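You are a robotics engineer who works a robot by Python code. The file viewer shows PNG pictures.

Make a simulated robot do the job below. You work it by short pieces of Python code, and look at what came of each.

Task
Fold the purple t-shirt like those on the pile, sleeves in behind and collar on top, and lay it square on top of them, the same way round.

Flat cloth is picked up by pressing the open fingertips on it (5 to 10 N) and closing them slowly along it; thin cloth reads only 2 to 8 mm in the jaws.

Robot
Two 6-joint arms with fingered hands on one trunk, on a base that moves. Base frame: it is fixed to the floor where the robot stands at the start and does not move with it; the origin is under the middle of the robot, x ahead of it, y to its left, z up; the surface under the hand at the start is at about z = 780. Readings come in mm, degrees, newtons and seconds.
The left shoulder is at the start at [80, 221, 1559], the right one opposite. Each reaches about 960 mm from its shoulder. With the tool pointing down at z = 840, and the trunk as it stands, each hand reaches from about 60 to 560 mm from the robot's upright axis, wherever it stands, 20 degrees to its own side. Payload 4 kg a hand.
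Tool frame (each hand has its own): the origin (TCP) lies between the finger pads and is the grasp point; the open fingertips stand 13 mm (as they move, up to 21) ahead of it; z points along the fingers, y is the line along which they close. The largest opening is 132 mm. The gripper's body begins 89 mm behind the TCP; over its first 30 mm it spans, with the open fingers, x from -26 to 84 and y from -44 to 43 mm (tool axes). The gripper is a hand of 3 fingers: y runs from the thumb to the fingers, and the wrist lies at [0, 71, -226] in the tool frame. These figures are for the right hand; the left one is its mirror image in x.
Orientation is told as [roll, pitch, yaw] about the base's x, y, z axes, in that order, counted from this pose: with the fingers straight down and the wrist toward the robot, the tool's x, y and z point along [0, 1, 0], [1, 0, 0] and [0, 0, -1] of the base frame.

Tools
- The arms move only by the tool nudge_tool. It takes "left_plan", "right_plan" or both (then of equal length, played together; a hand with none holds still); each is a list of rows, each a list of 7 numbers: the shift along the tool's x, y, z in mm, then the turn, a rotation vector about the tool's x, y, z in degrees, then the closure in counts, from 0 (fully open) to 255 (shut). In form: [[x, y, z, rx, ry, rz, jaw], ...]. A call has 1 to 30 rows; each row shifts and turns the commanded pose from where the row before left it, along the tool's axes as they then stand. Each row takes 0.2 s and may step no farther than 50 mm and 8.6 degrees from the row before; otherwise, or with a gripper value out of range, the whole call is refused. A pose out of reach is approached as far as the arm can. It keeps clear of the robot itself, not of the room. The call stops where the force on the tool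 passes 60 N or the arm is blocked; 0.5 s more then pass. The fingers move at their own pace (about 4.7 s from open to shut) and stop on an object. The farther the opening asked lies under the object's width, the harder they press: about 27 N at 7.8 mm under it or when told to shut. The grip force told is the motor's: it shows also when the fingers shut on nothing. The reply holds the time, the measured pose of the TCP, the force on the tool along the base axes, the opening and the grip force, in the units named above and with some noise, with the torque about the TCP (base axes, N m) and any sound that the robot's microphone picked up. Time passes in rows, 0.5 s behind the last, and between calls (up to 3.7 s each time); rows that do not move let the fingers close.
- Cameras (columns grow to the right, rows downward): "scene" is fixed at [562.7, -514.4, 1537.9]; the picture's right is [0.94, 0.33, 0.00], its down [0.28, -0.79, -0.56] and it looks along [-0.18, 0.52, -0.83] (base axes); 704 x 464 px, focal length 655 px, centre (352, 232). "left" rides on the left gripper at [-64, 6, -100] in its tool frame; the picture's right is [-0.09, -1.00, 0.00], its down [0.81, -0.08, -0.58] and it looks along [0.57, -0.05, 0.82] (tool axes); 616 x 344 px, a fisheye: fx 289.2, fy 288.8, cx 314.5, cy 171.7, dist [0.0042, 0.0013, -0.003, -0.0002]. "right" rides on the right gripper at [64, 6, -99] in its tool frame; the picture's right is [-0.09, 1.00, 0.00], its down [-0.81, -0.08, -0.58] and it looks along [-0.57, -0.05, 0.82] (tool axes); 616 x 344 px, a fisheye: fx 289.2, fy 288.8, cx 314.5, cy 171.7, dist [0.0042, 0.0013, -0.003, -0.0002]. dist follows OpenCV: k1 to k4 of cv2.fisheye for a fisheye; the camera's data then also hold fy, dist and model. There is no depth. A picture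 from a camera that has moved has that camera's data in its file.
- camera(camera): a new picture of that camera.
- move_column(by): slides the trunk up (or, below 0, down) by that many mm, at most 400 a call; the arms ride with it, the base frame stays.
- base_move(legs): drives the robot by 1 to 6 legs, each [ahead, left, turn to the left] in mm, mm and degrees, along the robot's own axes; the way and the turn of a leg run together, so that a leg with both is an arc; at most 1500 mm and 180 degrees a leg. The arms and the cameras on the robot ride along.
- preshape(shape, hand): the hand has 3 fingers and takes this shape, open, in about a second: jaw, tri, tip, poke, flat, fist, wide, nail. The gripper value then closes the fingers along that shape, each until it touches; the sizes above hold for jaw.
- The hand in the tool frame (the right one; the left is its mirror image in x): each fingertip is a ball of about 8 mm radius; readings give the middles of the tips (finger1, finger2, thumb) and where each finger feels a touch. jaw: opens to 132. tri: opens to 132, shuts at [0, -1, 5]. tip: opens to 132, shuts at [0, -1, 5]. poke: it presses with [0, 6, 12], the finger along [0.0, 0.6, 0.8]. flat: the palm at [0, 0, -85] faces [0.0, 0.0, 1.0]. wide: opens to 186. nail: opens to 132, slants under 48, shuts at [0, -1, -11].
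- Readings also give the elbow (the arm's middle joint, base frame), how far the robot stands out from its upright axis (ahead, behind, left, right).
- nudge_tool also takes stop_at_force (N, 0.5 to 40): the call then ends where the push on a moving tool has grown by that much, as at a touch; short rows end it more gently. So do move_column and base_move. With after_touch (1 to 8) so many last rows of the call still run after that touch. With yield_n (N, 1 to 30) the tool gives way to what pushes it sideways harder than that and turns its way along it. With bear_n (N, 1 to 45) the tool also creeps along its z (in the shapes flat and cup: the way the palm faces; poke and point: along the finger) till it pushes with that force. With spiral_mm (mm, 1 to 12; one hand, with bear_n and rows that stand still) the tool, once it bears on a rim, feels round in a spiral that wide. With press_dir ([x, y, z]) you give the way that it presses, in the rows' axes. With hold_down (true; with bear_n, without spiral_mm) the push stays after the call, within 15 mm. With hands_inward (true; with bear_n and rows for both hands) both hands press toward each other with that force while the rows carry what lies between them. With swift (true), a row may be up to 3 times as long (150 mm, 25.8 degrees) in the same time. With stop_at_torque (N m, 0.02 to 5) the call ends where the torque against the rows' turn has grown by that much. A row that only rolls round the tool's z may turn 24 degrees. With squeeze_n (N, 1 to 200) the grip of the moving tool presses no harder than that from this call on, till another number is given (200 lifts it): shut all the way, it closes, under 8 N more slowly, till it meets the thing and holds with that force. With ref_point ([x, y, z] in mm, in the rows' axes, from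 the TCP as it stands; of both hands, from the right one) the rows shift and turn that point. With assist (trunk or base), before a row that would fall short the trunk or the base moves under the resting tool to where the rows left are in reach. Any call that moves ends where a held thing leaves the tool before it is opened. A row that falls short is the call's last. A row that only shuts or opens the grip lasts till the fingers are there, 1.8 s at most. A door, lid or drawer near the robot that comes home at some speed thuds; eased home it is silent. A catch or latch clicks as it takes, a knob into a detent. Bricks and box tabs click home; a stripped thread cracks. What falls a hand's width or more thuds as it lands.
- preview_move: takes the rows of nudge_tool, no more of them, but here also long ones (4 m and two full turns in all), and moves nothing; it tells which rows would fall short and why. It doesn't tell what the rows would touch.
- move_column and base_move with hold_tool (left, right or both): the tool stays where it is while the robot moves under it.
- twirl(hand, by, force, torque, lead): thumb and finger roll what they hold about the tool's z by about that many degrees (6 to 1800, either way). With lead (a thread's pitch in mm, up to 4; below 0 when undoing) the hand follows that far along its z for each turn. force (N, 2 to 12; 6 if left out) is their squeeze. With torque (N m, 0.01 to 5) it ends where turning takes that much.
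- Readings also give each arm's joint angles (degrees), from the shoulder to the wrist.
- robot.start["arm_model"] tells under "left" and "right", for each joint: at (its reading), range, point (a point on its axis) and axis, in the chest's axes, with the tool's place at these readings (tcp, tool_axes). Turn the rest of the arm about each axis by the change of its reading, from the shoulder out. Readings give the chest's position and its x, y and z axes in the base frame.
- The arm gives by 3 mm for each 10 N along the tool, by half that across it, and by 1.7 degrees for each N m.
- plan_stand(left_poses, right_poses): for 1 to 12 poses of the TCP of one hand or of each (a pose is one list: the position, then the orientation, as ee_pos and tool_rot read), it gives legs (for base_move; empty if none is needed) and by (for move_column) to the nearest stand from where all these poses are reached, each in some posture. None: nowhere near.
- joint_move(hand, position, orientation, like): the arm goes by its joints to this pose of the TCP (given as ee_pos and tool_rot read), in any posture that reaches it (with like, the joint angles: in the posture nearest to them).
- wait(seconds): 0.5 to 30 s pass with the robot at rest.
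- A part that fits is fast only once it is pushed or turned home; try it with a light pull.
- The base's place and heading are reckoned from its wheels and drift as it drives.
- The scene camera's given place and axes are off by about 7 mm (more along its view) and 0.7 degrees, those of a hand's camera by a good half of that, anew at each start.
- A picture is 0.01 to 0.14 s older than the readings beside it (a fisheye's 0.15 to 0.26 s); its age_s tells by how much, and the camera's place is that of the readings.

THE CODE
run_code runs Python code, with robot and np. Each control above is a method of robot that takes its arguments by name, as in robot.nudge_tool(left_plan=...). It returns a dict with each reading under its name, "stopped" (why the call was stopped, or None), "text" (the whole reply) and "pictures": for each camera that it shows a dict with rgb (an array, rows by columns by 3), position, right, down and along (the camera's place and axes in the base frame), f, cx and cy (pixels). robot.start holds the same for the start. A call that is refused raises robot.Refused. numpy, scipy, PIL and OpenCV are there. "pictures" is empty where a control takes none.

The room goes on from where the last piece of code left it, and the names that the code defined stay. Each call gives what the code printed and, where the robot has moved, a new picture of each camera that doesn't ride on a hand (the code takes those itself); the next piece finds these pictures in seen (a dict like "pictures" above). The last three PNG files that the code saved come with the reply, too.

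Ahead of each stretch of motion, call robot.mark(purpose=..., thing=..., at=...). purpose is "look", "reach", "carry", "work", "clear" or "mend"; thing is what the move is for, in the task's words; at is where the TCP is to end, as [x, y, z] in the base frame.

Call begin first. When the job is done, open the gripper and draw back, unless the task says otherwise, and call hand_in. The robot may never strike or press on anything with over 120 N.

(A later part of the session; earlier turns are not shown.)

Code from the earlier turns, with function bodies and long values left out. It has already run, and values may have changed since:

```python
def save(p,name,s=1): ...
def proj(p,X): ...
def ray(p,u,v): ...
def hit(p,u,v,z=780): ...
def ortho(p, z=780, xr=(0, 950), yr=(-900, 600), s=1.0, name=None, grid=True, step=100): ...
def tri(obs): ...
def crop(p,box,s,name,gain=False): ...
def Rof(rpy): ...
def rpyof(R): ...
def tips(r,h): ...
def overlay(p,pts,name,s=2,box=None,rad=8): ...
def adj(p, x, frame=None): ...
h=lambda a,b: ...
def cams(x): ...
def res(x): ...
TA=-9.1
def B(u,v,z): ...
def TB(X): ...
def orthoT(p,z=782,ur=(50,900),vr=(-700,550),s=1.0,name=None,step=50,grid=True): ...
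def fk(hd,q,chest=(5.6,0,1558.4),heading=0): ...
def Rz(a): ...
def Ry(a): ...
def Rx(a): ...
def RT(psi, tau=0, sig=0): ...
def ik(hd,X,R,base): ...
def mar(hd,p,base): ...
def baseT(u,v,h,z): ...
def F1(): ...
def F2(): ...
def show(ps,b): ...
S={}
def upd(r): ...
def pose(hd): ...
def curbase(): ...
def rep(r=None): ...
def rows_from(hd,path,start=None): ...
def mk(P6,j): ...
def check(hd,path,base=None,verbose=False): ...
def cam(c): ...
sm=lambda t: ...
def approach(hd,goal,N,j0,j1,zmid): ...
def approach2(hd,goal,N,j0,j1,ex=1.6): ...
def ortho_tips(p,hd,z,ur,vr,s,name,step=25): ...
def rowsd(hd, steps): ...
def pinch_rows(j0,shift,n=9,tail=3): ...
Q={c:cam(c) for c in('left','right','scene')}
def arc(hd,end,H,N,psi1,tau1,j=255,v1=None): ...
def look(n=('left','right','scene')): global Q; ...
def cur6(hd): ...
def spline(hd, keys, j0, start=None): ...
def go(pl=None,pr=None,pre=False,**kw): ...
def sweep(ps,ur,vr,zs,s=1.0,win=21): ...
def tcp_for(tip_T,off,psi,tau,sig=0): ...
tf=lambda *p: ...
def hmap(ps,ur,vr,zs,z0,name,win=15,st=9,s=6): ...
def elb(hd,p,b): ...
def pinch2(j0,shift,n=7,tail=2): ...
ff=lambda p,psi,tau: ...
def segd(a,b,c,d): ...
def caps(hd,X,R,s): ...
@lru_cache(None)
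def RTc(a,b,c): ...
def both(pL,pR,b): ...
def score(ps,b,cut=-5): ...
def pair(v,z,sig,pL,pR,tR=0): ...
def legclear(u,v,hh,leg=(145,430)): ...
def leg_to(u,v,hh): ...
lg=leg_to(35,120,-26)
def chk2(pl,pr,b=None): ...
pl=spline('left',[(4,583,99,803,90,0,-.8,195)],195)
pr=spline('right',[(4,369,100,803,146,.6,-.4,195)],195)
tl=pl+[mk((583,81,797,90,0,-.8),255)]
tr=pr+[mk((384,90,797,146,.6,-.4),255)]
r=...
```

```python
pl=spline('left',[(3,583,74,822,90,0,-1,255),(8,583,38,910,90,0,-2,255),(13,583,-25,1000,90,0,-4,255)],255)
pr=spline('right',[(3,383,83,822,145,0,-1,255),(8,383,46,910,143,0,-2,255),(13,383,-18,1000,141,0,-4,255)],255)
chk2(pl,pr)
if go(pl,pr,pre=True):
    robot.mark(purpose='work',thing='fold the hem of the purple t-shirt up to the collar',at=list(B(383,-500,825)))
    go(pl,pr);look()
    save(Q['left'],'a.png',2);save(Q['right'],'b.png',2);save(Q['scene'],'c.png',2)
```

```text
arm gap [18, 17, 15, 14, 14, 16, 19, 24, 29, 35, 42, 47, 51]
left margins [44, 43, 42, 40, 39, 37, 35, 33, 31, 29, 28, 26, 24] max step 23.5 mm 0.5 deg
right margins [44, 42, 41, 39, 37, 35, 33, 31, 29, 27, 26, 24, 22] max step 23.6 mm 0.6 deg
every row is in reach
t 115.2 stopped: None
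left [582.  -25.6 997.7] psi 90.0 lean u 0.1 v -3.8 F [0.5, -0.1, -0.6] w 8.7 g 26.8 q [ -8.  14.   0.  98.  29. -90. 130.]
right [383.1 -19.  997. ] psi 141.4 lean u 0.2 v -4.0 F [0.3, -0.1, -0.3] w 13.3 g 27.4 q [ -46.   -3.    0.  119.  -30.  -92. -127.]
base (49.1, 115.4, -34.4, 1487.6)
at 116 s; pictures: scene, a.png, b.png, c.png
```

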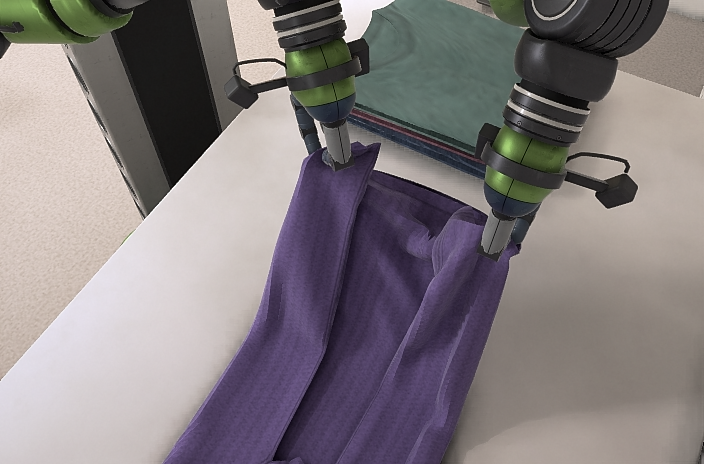

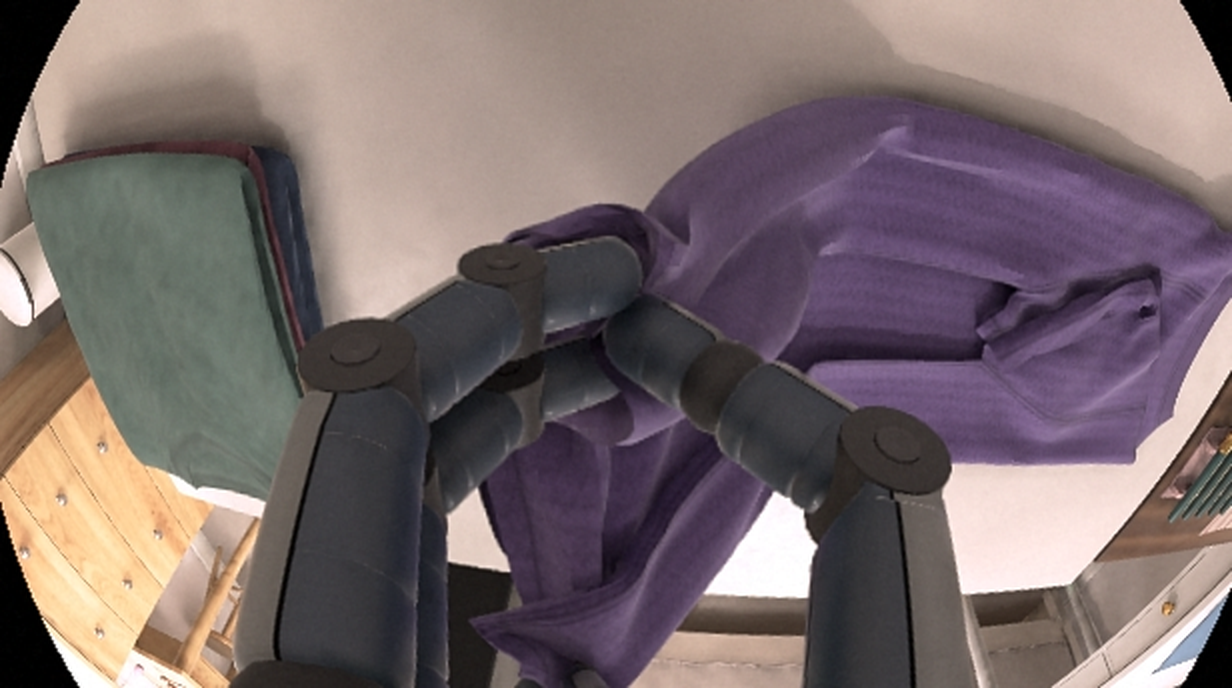

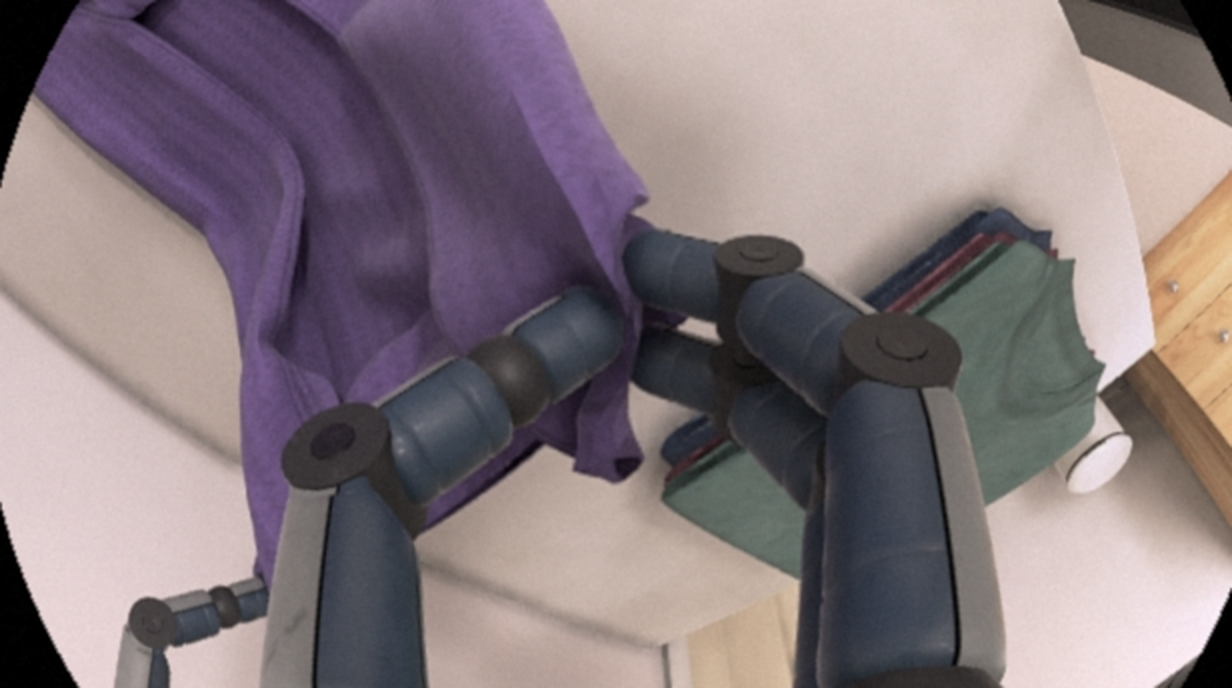

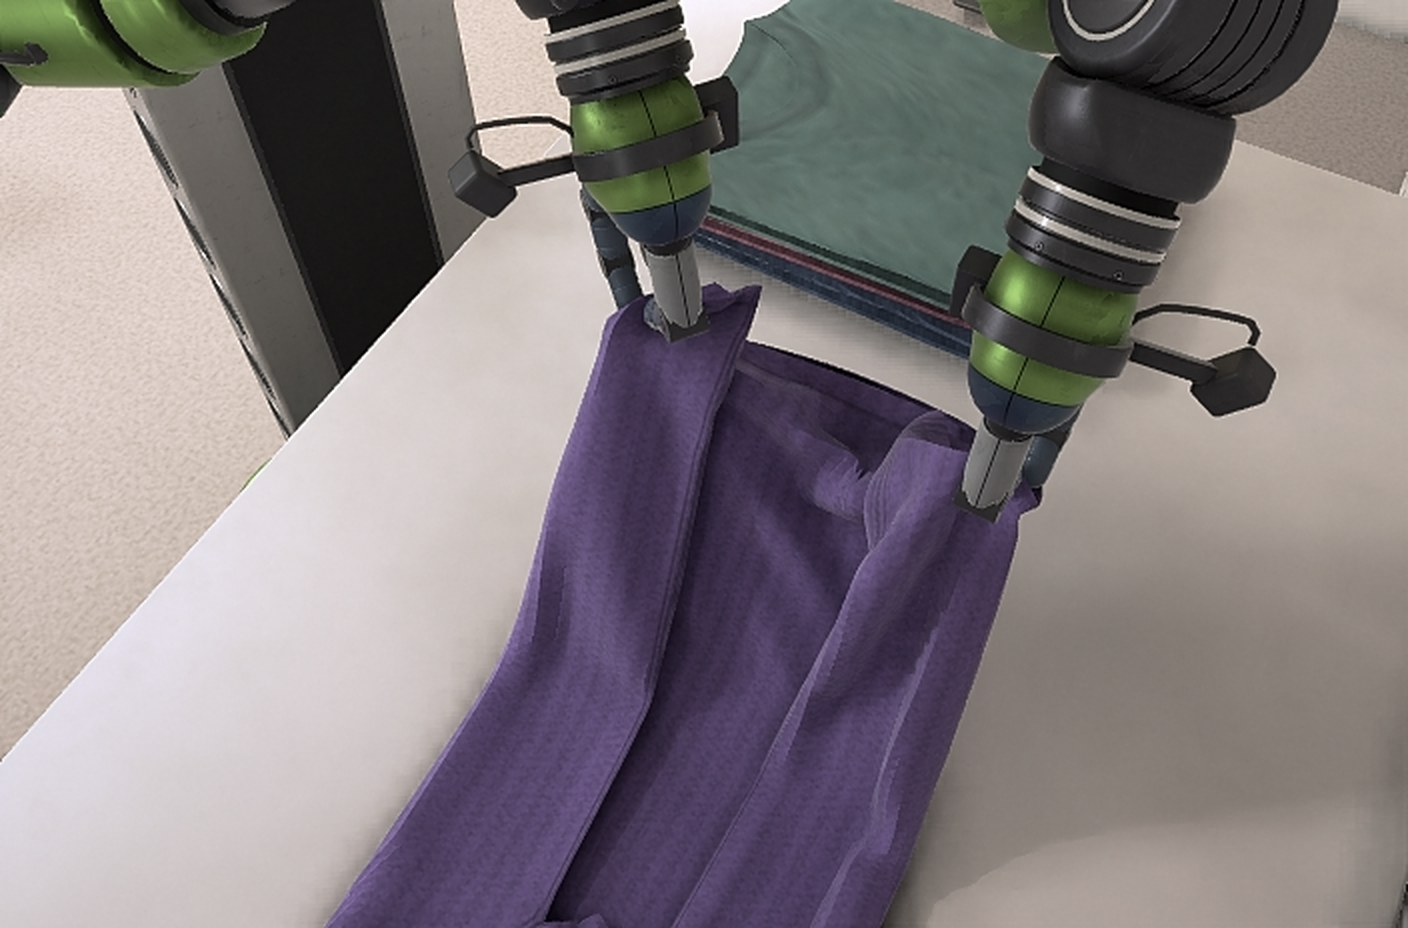

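```python
def slide(du,dv):
    h0=S['robot x, y, heading'][2];d=Rz(-h0)@B(du,dv,0);return [float(d[0]),float(d[1]),0]
r=robot.base_move(legs=[slide(0,-210)]);rep(r);look()
save(Q['left'],'a.png',2);save(Q['right'],'b.png',2);orthoT(Q['left'],790,(250,720),(-680,0),1.8,'c.png')
```

```text
t 118.3 stopped: None
left [ 579.1 -238.4  997.5] psi 90.0 lean u 0.1 v -3.8 F [-0.3, -0.4, 0.7] w 8.7 g 27.0 q [ -8.  14.   0.  98.  29. -90. 130.]
right [ 380.4 -232.   997.1] psi 141.4 lean u 0.2 v -3.9 F [0.3, -0.3, -0.4] w 13.3 g 26.7 q [ -46.   -3.    0.  119.  -30.  -92. -127.]
base (14.8, -94.7, -34.6, 1487.6)
at 118 s; pictures: scene, a.png, b.png, c.png
```

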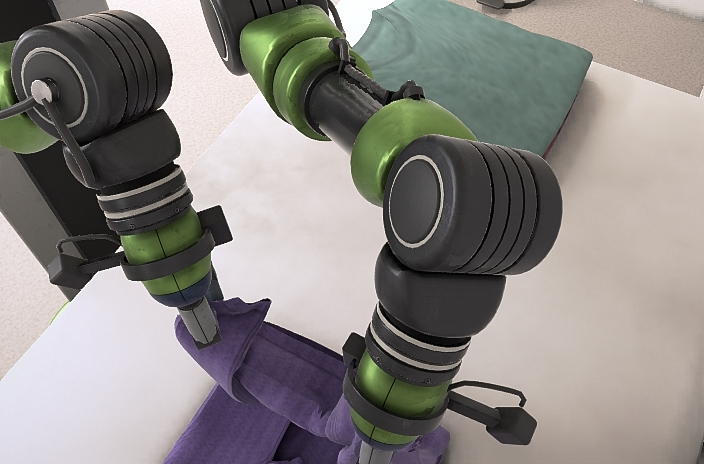

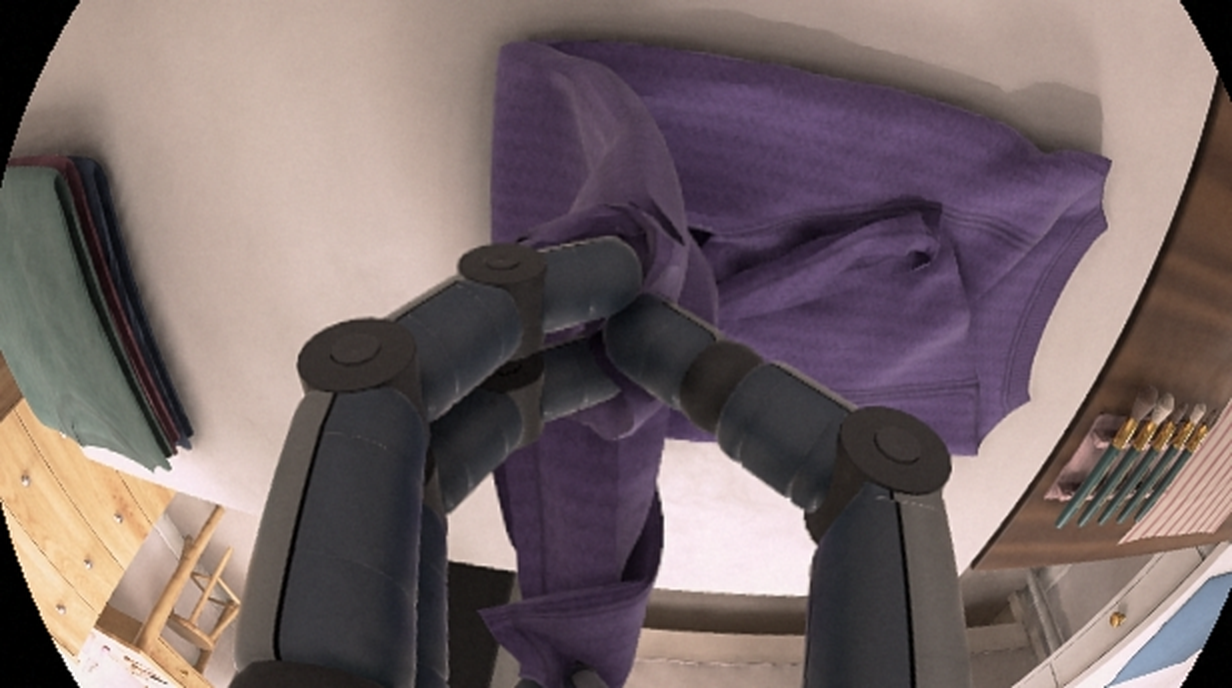

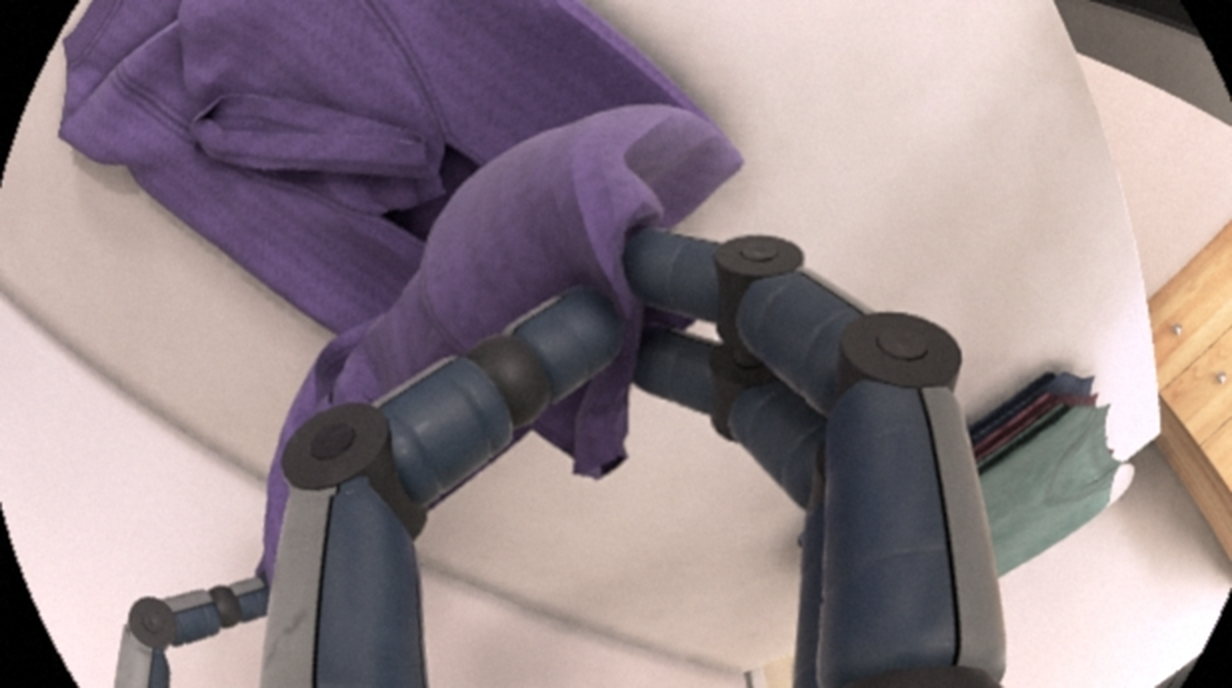

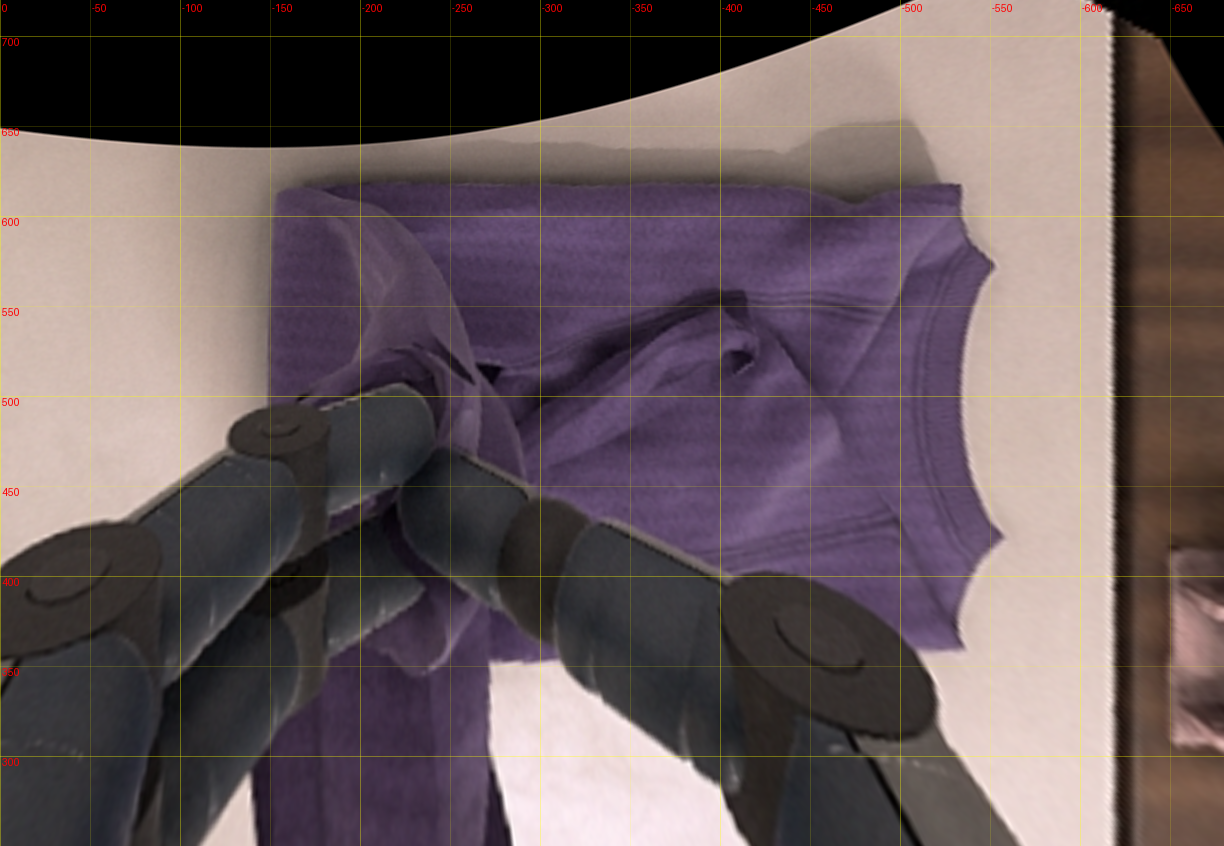

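```python
r=robot.base_move(legs=[slide(10,-160)]);rep(r)
pl=spline('left',[(5,589,-455,930,90,0,-10,255),(9,589,-485,865,90,0,-18,255),(12,589,-494,832,90,0,-24,255)],255)
pr=spline('right',[(5,390,-452,930,138,0,-10,255),(9,390,-486,865,135,0,-18,255),(12,390,-496,832,133,0,-24,255)],255)
chk2(pl,pr)
if go(pl,pr,pre=True):
    go(pl,pr);look()
    save(Q['left'],'a.png',2);save(Q['right'],'b.png',2);orthoT(Q['left'],800,(250,720),(-680,-100),2,'c.png')
```

```text
t 120.4 stopped: None
left [ 589.5 -402.   997.2] psi 90.0 lean u 0.1 v -3.9 F [-0.2, -0.3, -0.5] w 8.7 g 26.9 q [ -8.  14.   0.  98.  29. -90. 130.]
right [ 390.7 -395.4  996.7] psi 141.3 lean u 0.2 v -4.0 F [1.1, -0.3, -0.1] w 13.3 g 27.4 q [ -46.   -3.    0.  119.  -30.  -92. -127.]
base (-2.7, -257.0, -34.6, 1487.6)
arm gap [56, 60, 64, 68, 73, 77, 83, 88, 91, 91, 91, 91]
left margins [27, 29, 31, 33, 36, 38, 41, 40, 40, 40, 36, 26] max step 19.3 mm 2.1 deg
right margins [25, 28, 31, 32, 34, 36, 39, 41, 40, 39, 37, 36] max step 19.8 mm 2.3 deg
every row is in reach
t 124.5 stopped: None
left [ 588.9 -492.   831.7] psi 90.2 lean u -0.0 v -23.9 F [-0.1, -0.4, 0.9] w 8.7 g 27.2 q [-23.  39.   0.  31.  12. -58. 133.]
right [ 390.  -494.2  831.8] psi 135.5 lean u -0.0 v -23.6 F [0.2, 0.1, 0.2] w 12.9 g 27.3 q [ -17.   -8.    0.   95.   -4.  -61. -135.]
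base (-2.7, -256.8, -34.6, 1487.6)
at 125 s; pictures: scene, a.png, b.png, c.png
```

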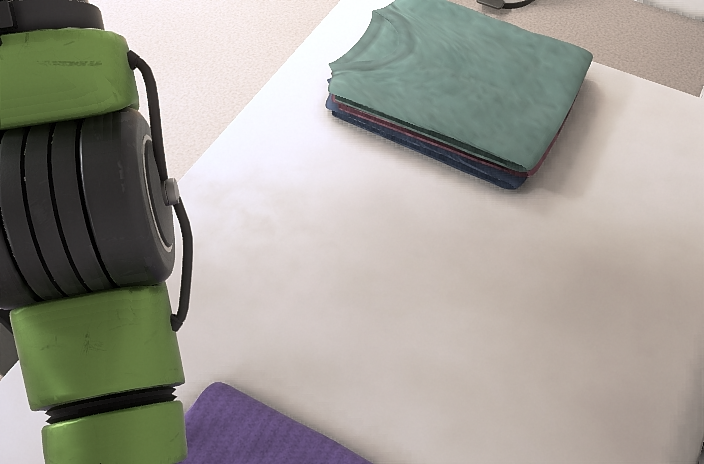

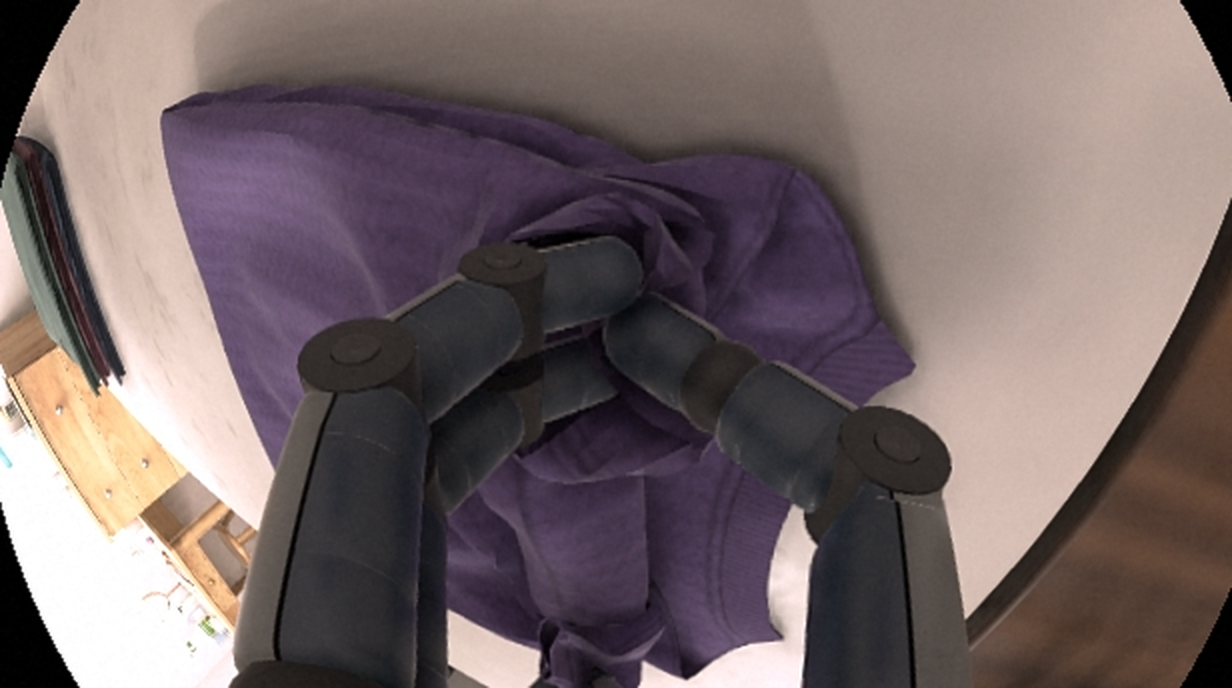

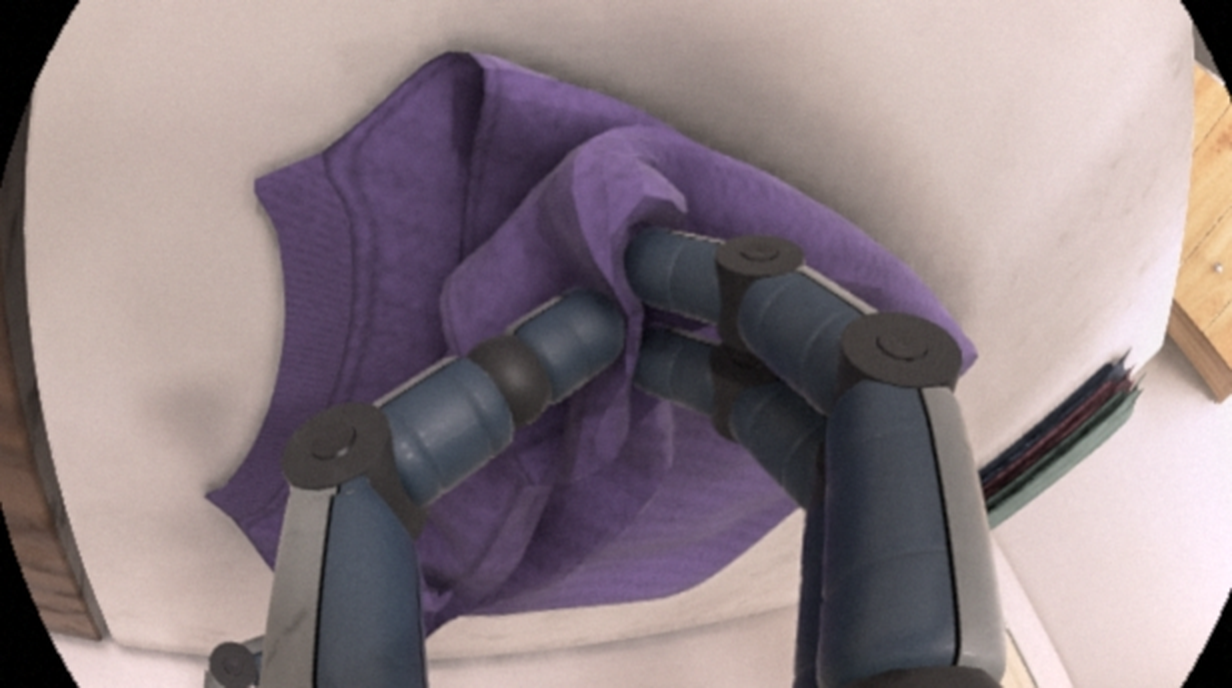

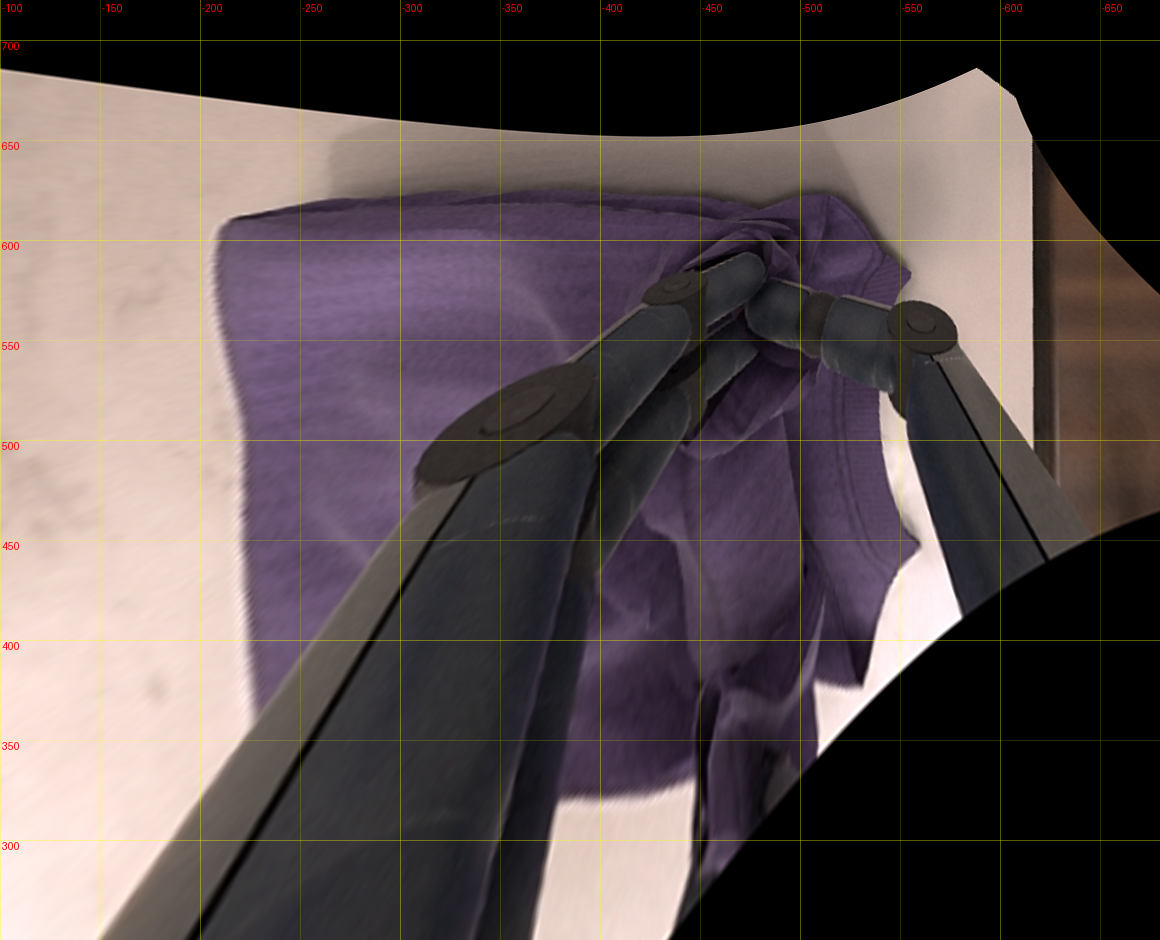

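```python
TT=lambda o:(TB(o[0]).round(0),o[1])
print('near collar tip',TT(tri([(Q['right'],*h(256,181)),(Q['left'],*h(779,636))])))
print('far collar tip',TT(tri([(Q['right'],*h(208,494)),(Q['left'],*h(913,366))])))
print('near shoulder',TT(tri([(Q['right'],*h(460,53)),(Q['left'],*h(686,676))])))
for z in(790,800):
    print(z,[TB(hit(Q['scene'],*uv,z)).round(0) for uv in[(214,382),(226,383),(300,424),(371,462),(188,412)]],TB(hit(Q['right'],*h(975,355),z)).round(0),TB(hit(Q['left'],*h(163,112),z)).round(0))
orthoT(Q['right'],800,(250,720),(-680,-100),2,'c.png')
Q5=dict(Q)
# pile, unobstructed in the scene camera
orthoT(Q['scene'],828,(150,650),(120,520),2.2,'a.png',25)
```

```text
near collar tip (array([ 418., -566.,  781.]), array([3.1, 3.1]))
far collar tip (array([ 573., -559.,  781.]), array([0.2, 0.2]))
near shoulder (array([ 366., -535.,  792.]), array([5.1, 5.1]))
790 [array([ 350., -240.,  790.]), array([ 362., -234.,  790.]), array([ 463., -233.,  790.]), array([ 552., -231.,  790.]), array([ 345., -283.,  790.])] [ 353. -207.  790.] [ 607. -192.  790.]
800 [array([ 353., -242.,  800.]), array([ 366., -237.,  800.]), array([ 465., -236.,  800.]), array([ 553., -234.,  800.]), array([ 349., -285.,  800.])] [ 351. -237.  800.] [ 610. -216.  800.]
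at 125 s; pictures: c.png, a.png
```

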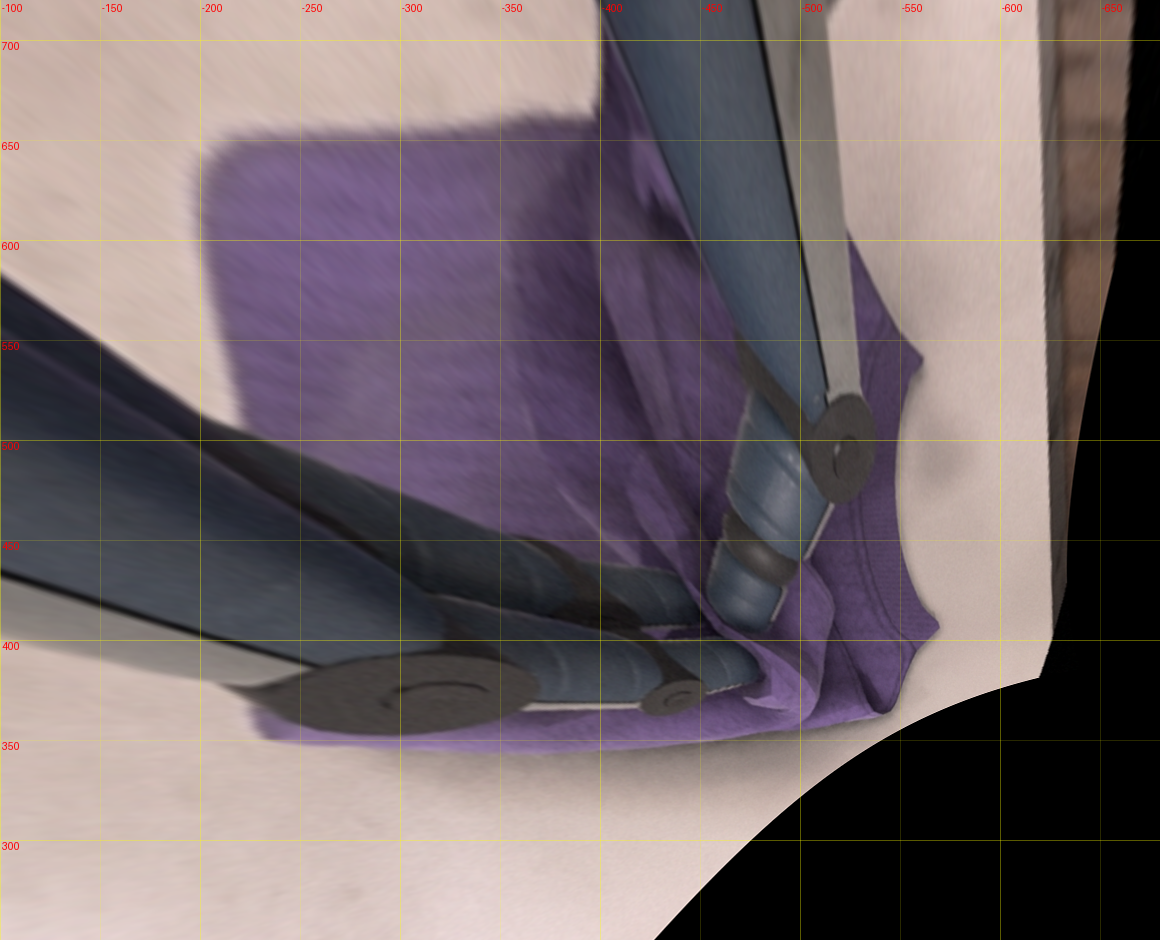

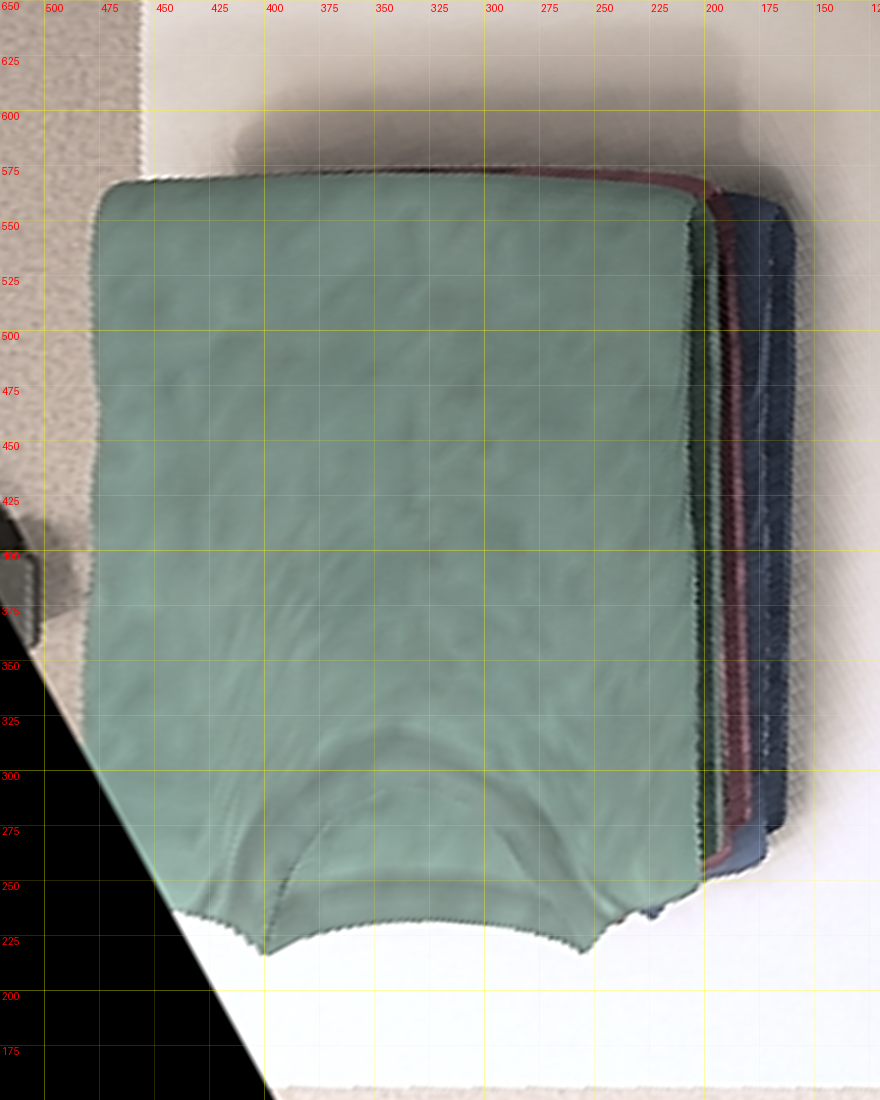

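```python
pl=spline('left',[(1,589,-493,830,90,0,-24,240),(5,589,-503,828,90,0,-18,190),(8,589,-535,838,90,0,-8,185),(13,592,-535,905,90,0,5,175)],255)
pr=spline('right',[(1,390,-495,830,135,0,-23,240),(5,390,-504,828,132,0,-17,190),(8,390,-535,838,126,0,-8,185),(13,385,-535,905,118,0,5,175)],255)
chk2(pl,pr)
if go(pl,pr,pre=True):
    robot.mark(purpose='clear',thing='hem of the purple t-shirt',at=list(B(385,-535,905)))
    go(pl,pr);look()
    save(Q['left'],'a.png',2);save(Q['right'],'b.png',2);orthoT(Q['left'],805,(250,720),(-680,-100),2,'c.png')
```

```text
arm gap [91, 91, 91, 91, 91, 91, 91, 87, 82, 77, 72, 67, 63]
left margins [25, 25, 28, 31, 33, 35, 36, 40, 45, 49, 49, 49, 48] max step 18.8 mm 3.7 deg
right margins [35, 36, 37, 40, 42, 44, 46, 49, 46, 43, 40, 36, 32] max step 18.8 mm 4.0 deg
every row is in reach
t 127.8 stopped: None
left [ 592.3 -534.3  905.6] psi 89.8 lean u -0.1 v 5.0 F [-0.1, -0.7, 0.0] w 39.5 g 0.1 q [-17.  23.   0.  68.  36. -62. 124.]
right [ 385.4 -535.   905.2] psi 118.2 lean u -0.2 v 4.6 F [0.3, 0.1, 0.3] w 41.0 g 0.1 q [ -31.   -7.    0.  106.  -41.  -82. -114.]
base (-2.7, -256.8, -34.6, 1487.6)
at 128 s; pictures: scene, a.png, b.png, c.png
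```

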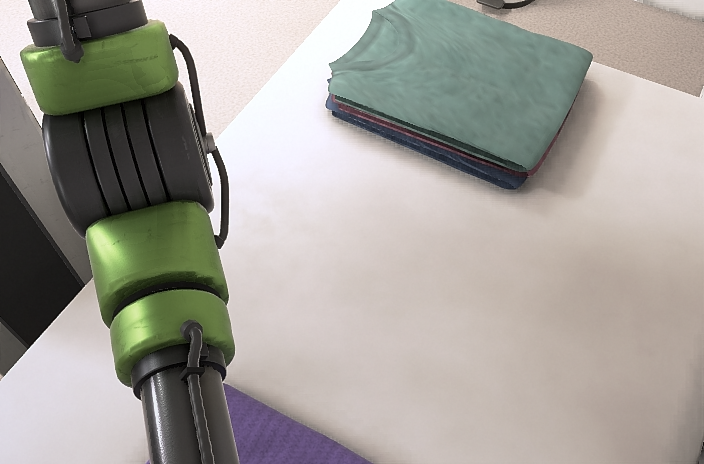

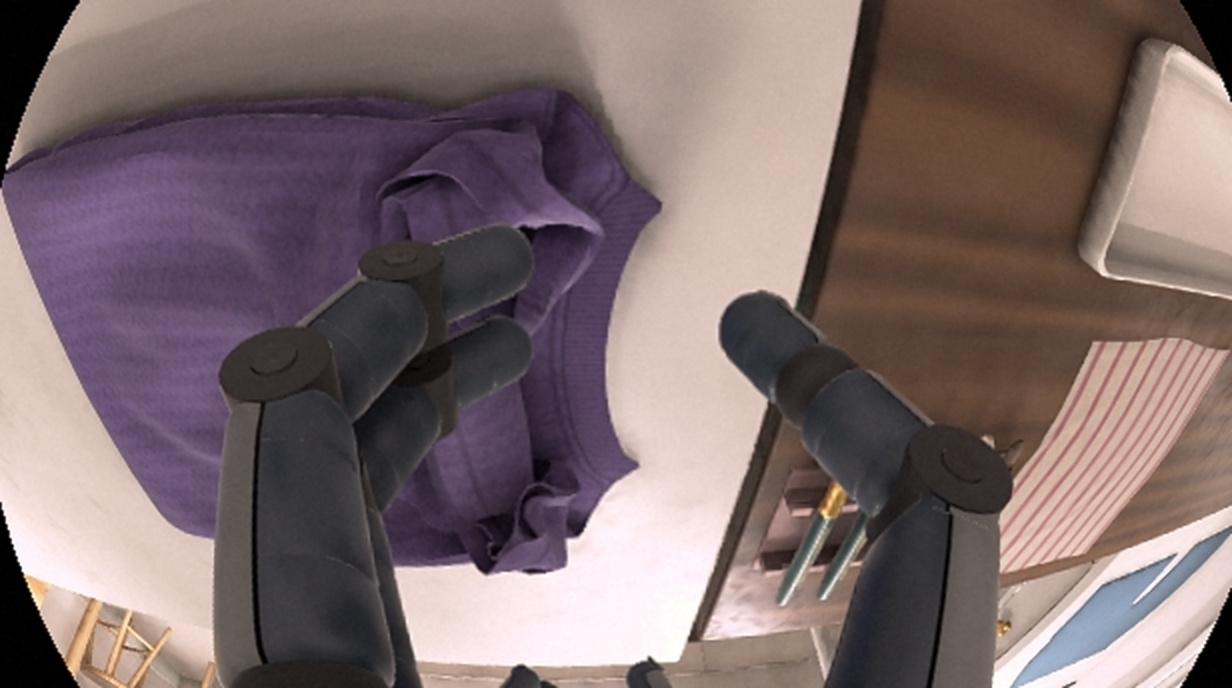

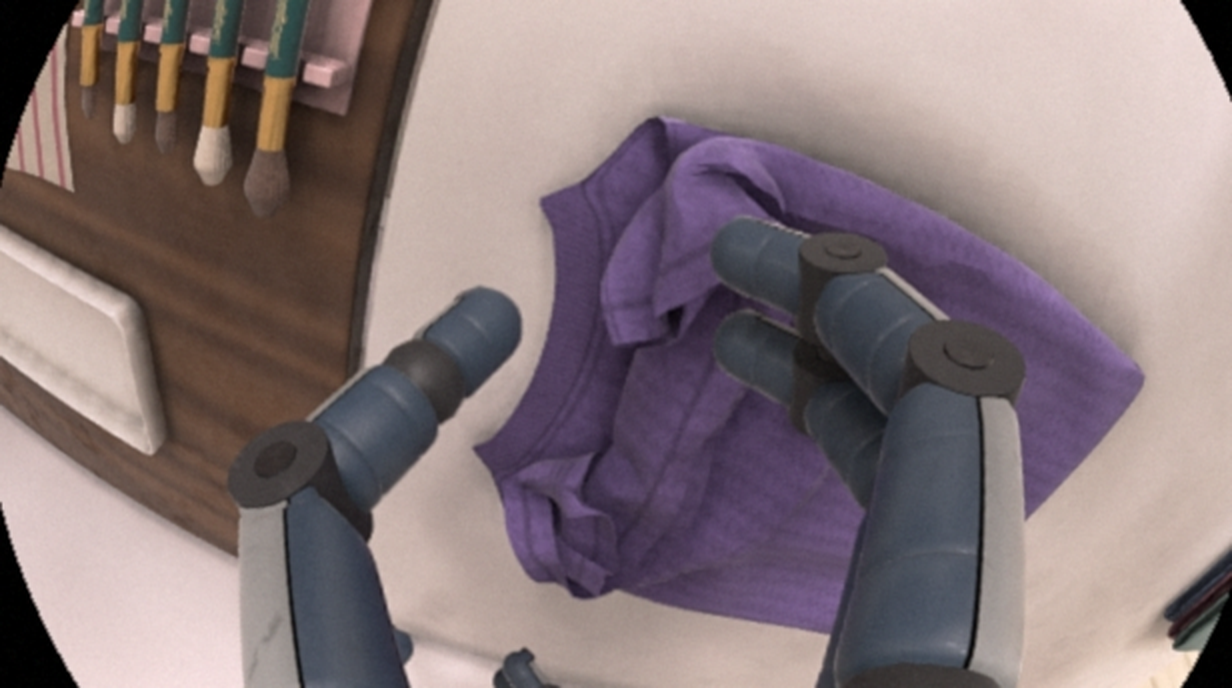

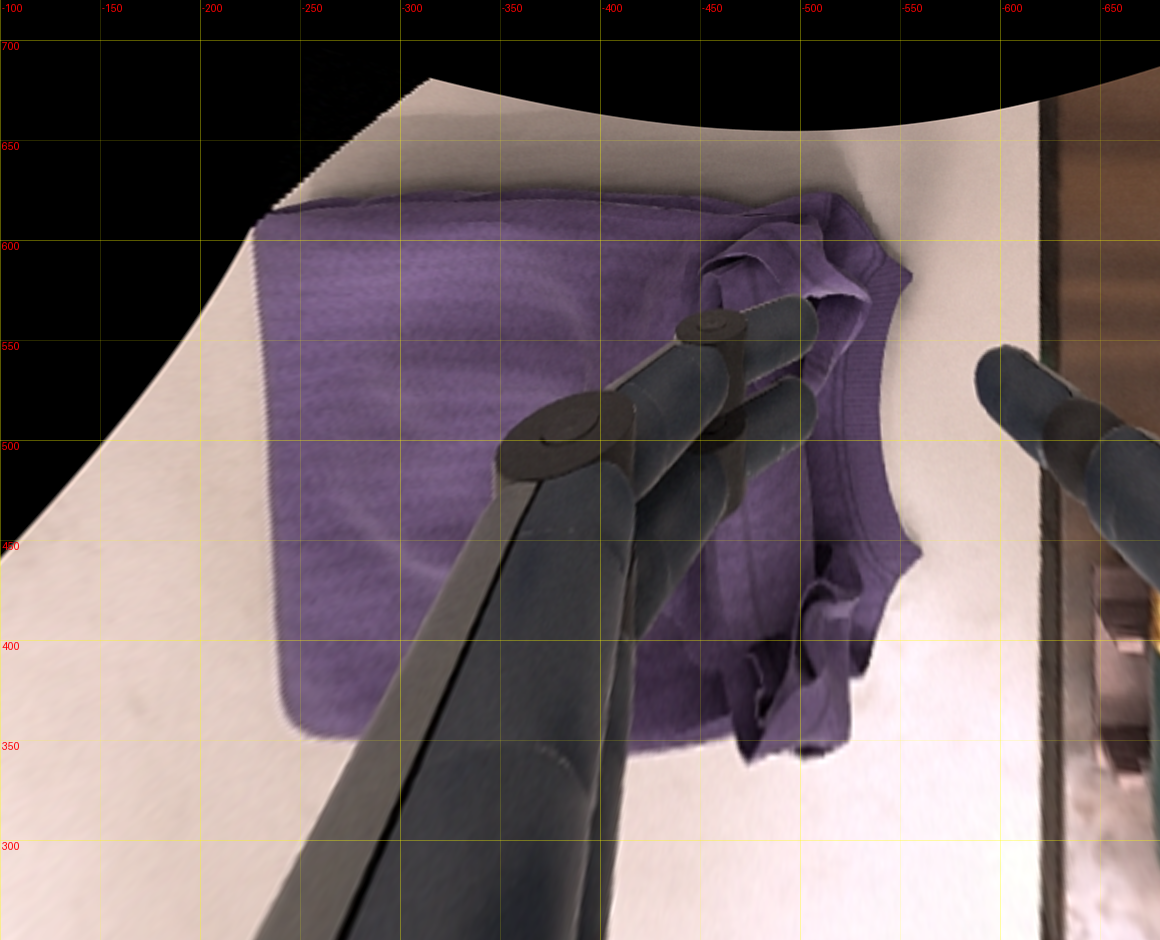

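```python
def best_tau(u,z,b,taus,psis=(170,180)):
    o=(-99,0,0)
    for t in taus:
      for ps in psis:
        j,e,d=both((u,445,z,ps,t,0),(u,232,z,ps,t,0),b);m=min(j,e/2+5,d/2)
        if m>o[0]:o=(round(float(m),1),t,ps)
    return o
rows=[]
for hh in(-10,0,10,20):
 for z in(1400,1470,1540,1587):
  for u in(-150,-100,-50,0):
   for v in(60,100,140,180):
    if legclear(u,v,hh)<20: continue
    b=baseT(u,v,hh,z)
    o=[best_tau(195,1185,b,(-30,-15,0,15,30)),best_tau(380,1040,b,(0,15,30)),best_tau(552,858,b,(30,))]
    rows.append((min(x[0] for x in o),hh,z,u,v,o))
rows.sort(reverse=True)
for r_ in rows[:10]:print(r_)
rows=[]
for sg in(15,25):
 for pL,pR in((90,95),(90,110)):
  for hh in(-35,-45,-55):
   for z in(1420,1487,1550):
    for u in(-110,-60,-10):
     for v in range(40,181,35):
        if legclear(u,v,hh)<20: continue
        rows.append((round(float(score([((592,-240,803,pL,0,sg),(378,-240,803,pR,0,sg)),((592,-260,1000,pL,0,10),(378,-260,1000,pR,0,10))],baseT(u,v,hh,z))),1),sg,pL,pR,hh,z,u,v))
rows.sort(reverse=True)
print(rows[:8]);print([r_ for r_ in rows if r_[3]==95 and r_[1]==25][:6])
```

```text
(-17.2, 20, 1400, 0, 60, [(-17.2, -15, 170), (2.7, 0, 180), (16.6, 30, 170)])
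(-17.4, 10, 1400, 0, 60, [(-17.4, -30, 170), (5.8, 0, 180), (16.8, 30, 170)])
(-20.3, 0, 1400, 0, 100, [(-20.3, -30, 170), (3.6, 0, 170), (14.2, 30, 170)])
(-26.0, -10, 1400, 0, 140, [(-26.0, -15, 170), (-3.0, 0, 170), (3.5, 30, 180)])
(-99, 20, 1587, 0, 60, [(-7.6, 0, 180), (21.9, 0, 170), (-99, 0, 0)])
(-99, 20, 1587, -50, 60, [(-0.0, -15, 180), (26.2, 0, 170), (-99, 0, 0)])
(-99, 20, 1587, -100, 180, [(-0.8, -30, 170), (8.8, 0, 170), (-99, 0, 0)])
(-99, 20, 1587, -100, 140, [(1.9, 0, 180), (14.5, 0, 170), (-99, 0, 0)])
(-99, 20, 1587, -100, 100, [(1.4, -15, 170), (19.9, 0, 170), (-99, 0, 0)])
(-99, 20, 1587, -100, 60, [(4.3, -15, 180), (24.9, 0, 170), (-99, 0, 0)])
[(30.6, 15, 90, 110, -55, 1420, -60, 180), (28.7, 25, 90, 110, -45, 1487, -10, 110), (28.7, 15, 90, 110, -45, 1487, -10, 110), (28.5, 25, 90, 110, -55, 1420, -60, 180), (28.1, 25, 90, 110, -55, 1487, -10, 110), (28.1, 15, 90, 110, -55, 1487, -10, 110), (26.3, 25, 90, 110, -45, 1420, -60, 145), (26.3, 15, 90, 110, -45, 1420, -60, 145)]
[(20.6, 25, 90, 95, -45, 1487, -10, 110), (19.9, 25, 90, 95, -45, 1487, -10, 145), (19.0, 25, 90, 95, -45, 1420, -60, 145), (17.5, 25, 90, 95, -45, 1487, -10, 75), (17.4, 25, 90, 95, -45, 1420, -60, 180), (16.9, 25, 90, 95, -45, 1420, -10, 145)]
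at 128 s; pictures: none, as the robot has not moved
```

```python
rows=[]
for hh in(-10,0,10):
 for z in(1487,1530,1570):
  for u2 in(-60,-30,0,30):
   for v in(80,110,140,170):
    lc=legclear(u2,v,hh)
    if lc<20: continue
    b2=baseT(u2,v,hh,z)
    e=min(best_tau(552,858,b2,(28,))[0],best_tau(470,1045,b2,(15,))[0])
    if e<0: continue
    for tr in(160,190):
        b1=baseT(u2-tr,v,hh,z)
        o=[best_tau(195,1190,b1,(-20,-10,0)),best_tau(470-tr,1045,b1,(15,))]
        rows.append((min(e,o[0][0],o[1][0]),e,hh,z,u2,v,tr,int(lc),o))
rows.sort(reverse=True)
for r_ in rows[:8]+[r_ for r_ in rows if r_[6]==160][:6]:print(r_)
```

```text
(1.3, 6.4, 10, 1487, 0, 80, 190, 30, [(1.3, -10, 170), (10.9, 15, 170)])
(-1.9, 8.6, 10, 1487, 30, 80, 190, 34, [(-1.9, -10, 170), (8.6, 15, 170)])
(-1.9, 6.4, 10, 1487, 0, 80, 160, 30, [(-1.9, -10, 170), (10.9, 15, 170)])
(-5.8, 8.6, 10, 1487, 30, 80, 160, 34, [(-5.8, -10, 170), (8.6, 15, 170)])
(-5.9, 5.6, 0, 1487, 30, 110, 190, 30, [(-5.9, 0, 180), (11.2, 15, 170)])
(-8.7, 5.6, 0, 1487, 30, 110, 160, 30, [(-8.7, 0, 170), (11.2, 15, 170)])
(-1.9, 6.4, 10, 1487, 0, 80, 160, 30, [(-1.9, -10, 170), (10.9, 15, 170)])
(-5.8, 8.6, 10, 1487, 30, 80, 160, 34, [(-5.8, -10, 170), (8.6, 15, 170)])
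(-8.7, 5.6, 0, 1487, 30, 110, 160, 30, [(-8.7, 0, 170), (11.2, 15, 170)])
at 128 s; pictures: none, as the robot has not moved
```

```python
robot.mark(purpose='reach',thing='fold of the purple t-shirt',at=list(B(378,-240,803)))
lg=leg_to(-30,110,-45);print(lg)
r=robot.base_move(legs=[lg]);rep(r)
pl=spline('left',[(7,510,-262,895,82,0,14,182),(13,588,-230,850,90,0,22,182)],175)
pr=spline('right',[(7,305,-240,895,100,0,14,182),(13,379,-234,850,97,0,22,182)],175)
chk2(pl,pr)
if go(pl,pr,pre=True):
    go(pl,pr);look()
    ortho_tips(Q['left'],'left',797,(470,670),(-340,-120),4.5,'a.png');ortho_tips(Q['right'],'right',797,(300,500),(-340,-120),4.5,'b.png');save(Q['left'],'c.png',2)
```

```text
[-266.853906247046, 259.2865104875139, -19.5]
t 131.0 stopped: None
left [ 398.4 -343.2  905.4] psi 70.2 lean u 1.7 v 4.7 F [-0.6, 0.4, -0.2] w 39.5 g 0.0 q [-17.  23.   0.  68.  36. -62. 124.]
right [ 203.3 -274.6  904.7] psi 98.7 lean u 1.4 v 4.3 F [0.4, 0.4, 0.0] w 41.0 g 0.1 q [ -31.   -7.    0.  106.  -41.  -82. -114.]
base (-13.1, 115.5, -53.9, 1487.6)
arm gap [63, 59, 56, 53, 49, 46, 44, 41, 40, 38, 37, 37, 38]
left margins [50, 51, 52, 54, 55, 56, 57, 57, 58, 59, 60, 56, 51] max step 22.7 mm 2.3 deg
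right margins [33, 32, 32, 32, 31, 31, 31, 32, 32, 33, 33, 34, 35] max step 17.0 mm 1.5 deg
every row is in reach
t 134.8 stopped: None
left [ 588.8 -228.6  850. ] psi 89.9 lean u 0.3 v 22.0 F [-1.1, -0.6, 0.2] w 38.0 g 0.1 q [ 10.  21.   0.  55.  65. -53.  94.]
right [ 379.2 -233.5  850.4] psi 97.6 lean u 0.1 v 22.1 F [-0.2, 0.3, 0.5] w 37.6 g 0.0 q [-48.  22.   0.  54. -63. -81. -82.]
base (-13.1, 115.5, -53.9, 1487.6)
at 135 s; pictures: scene, a.png, b.png, c.png
```

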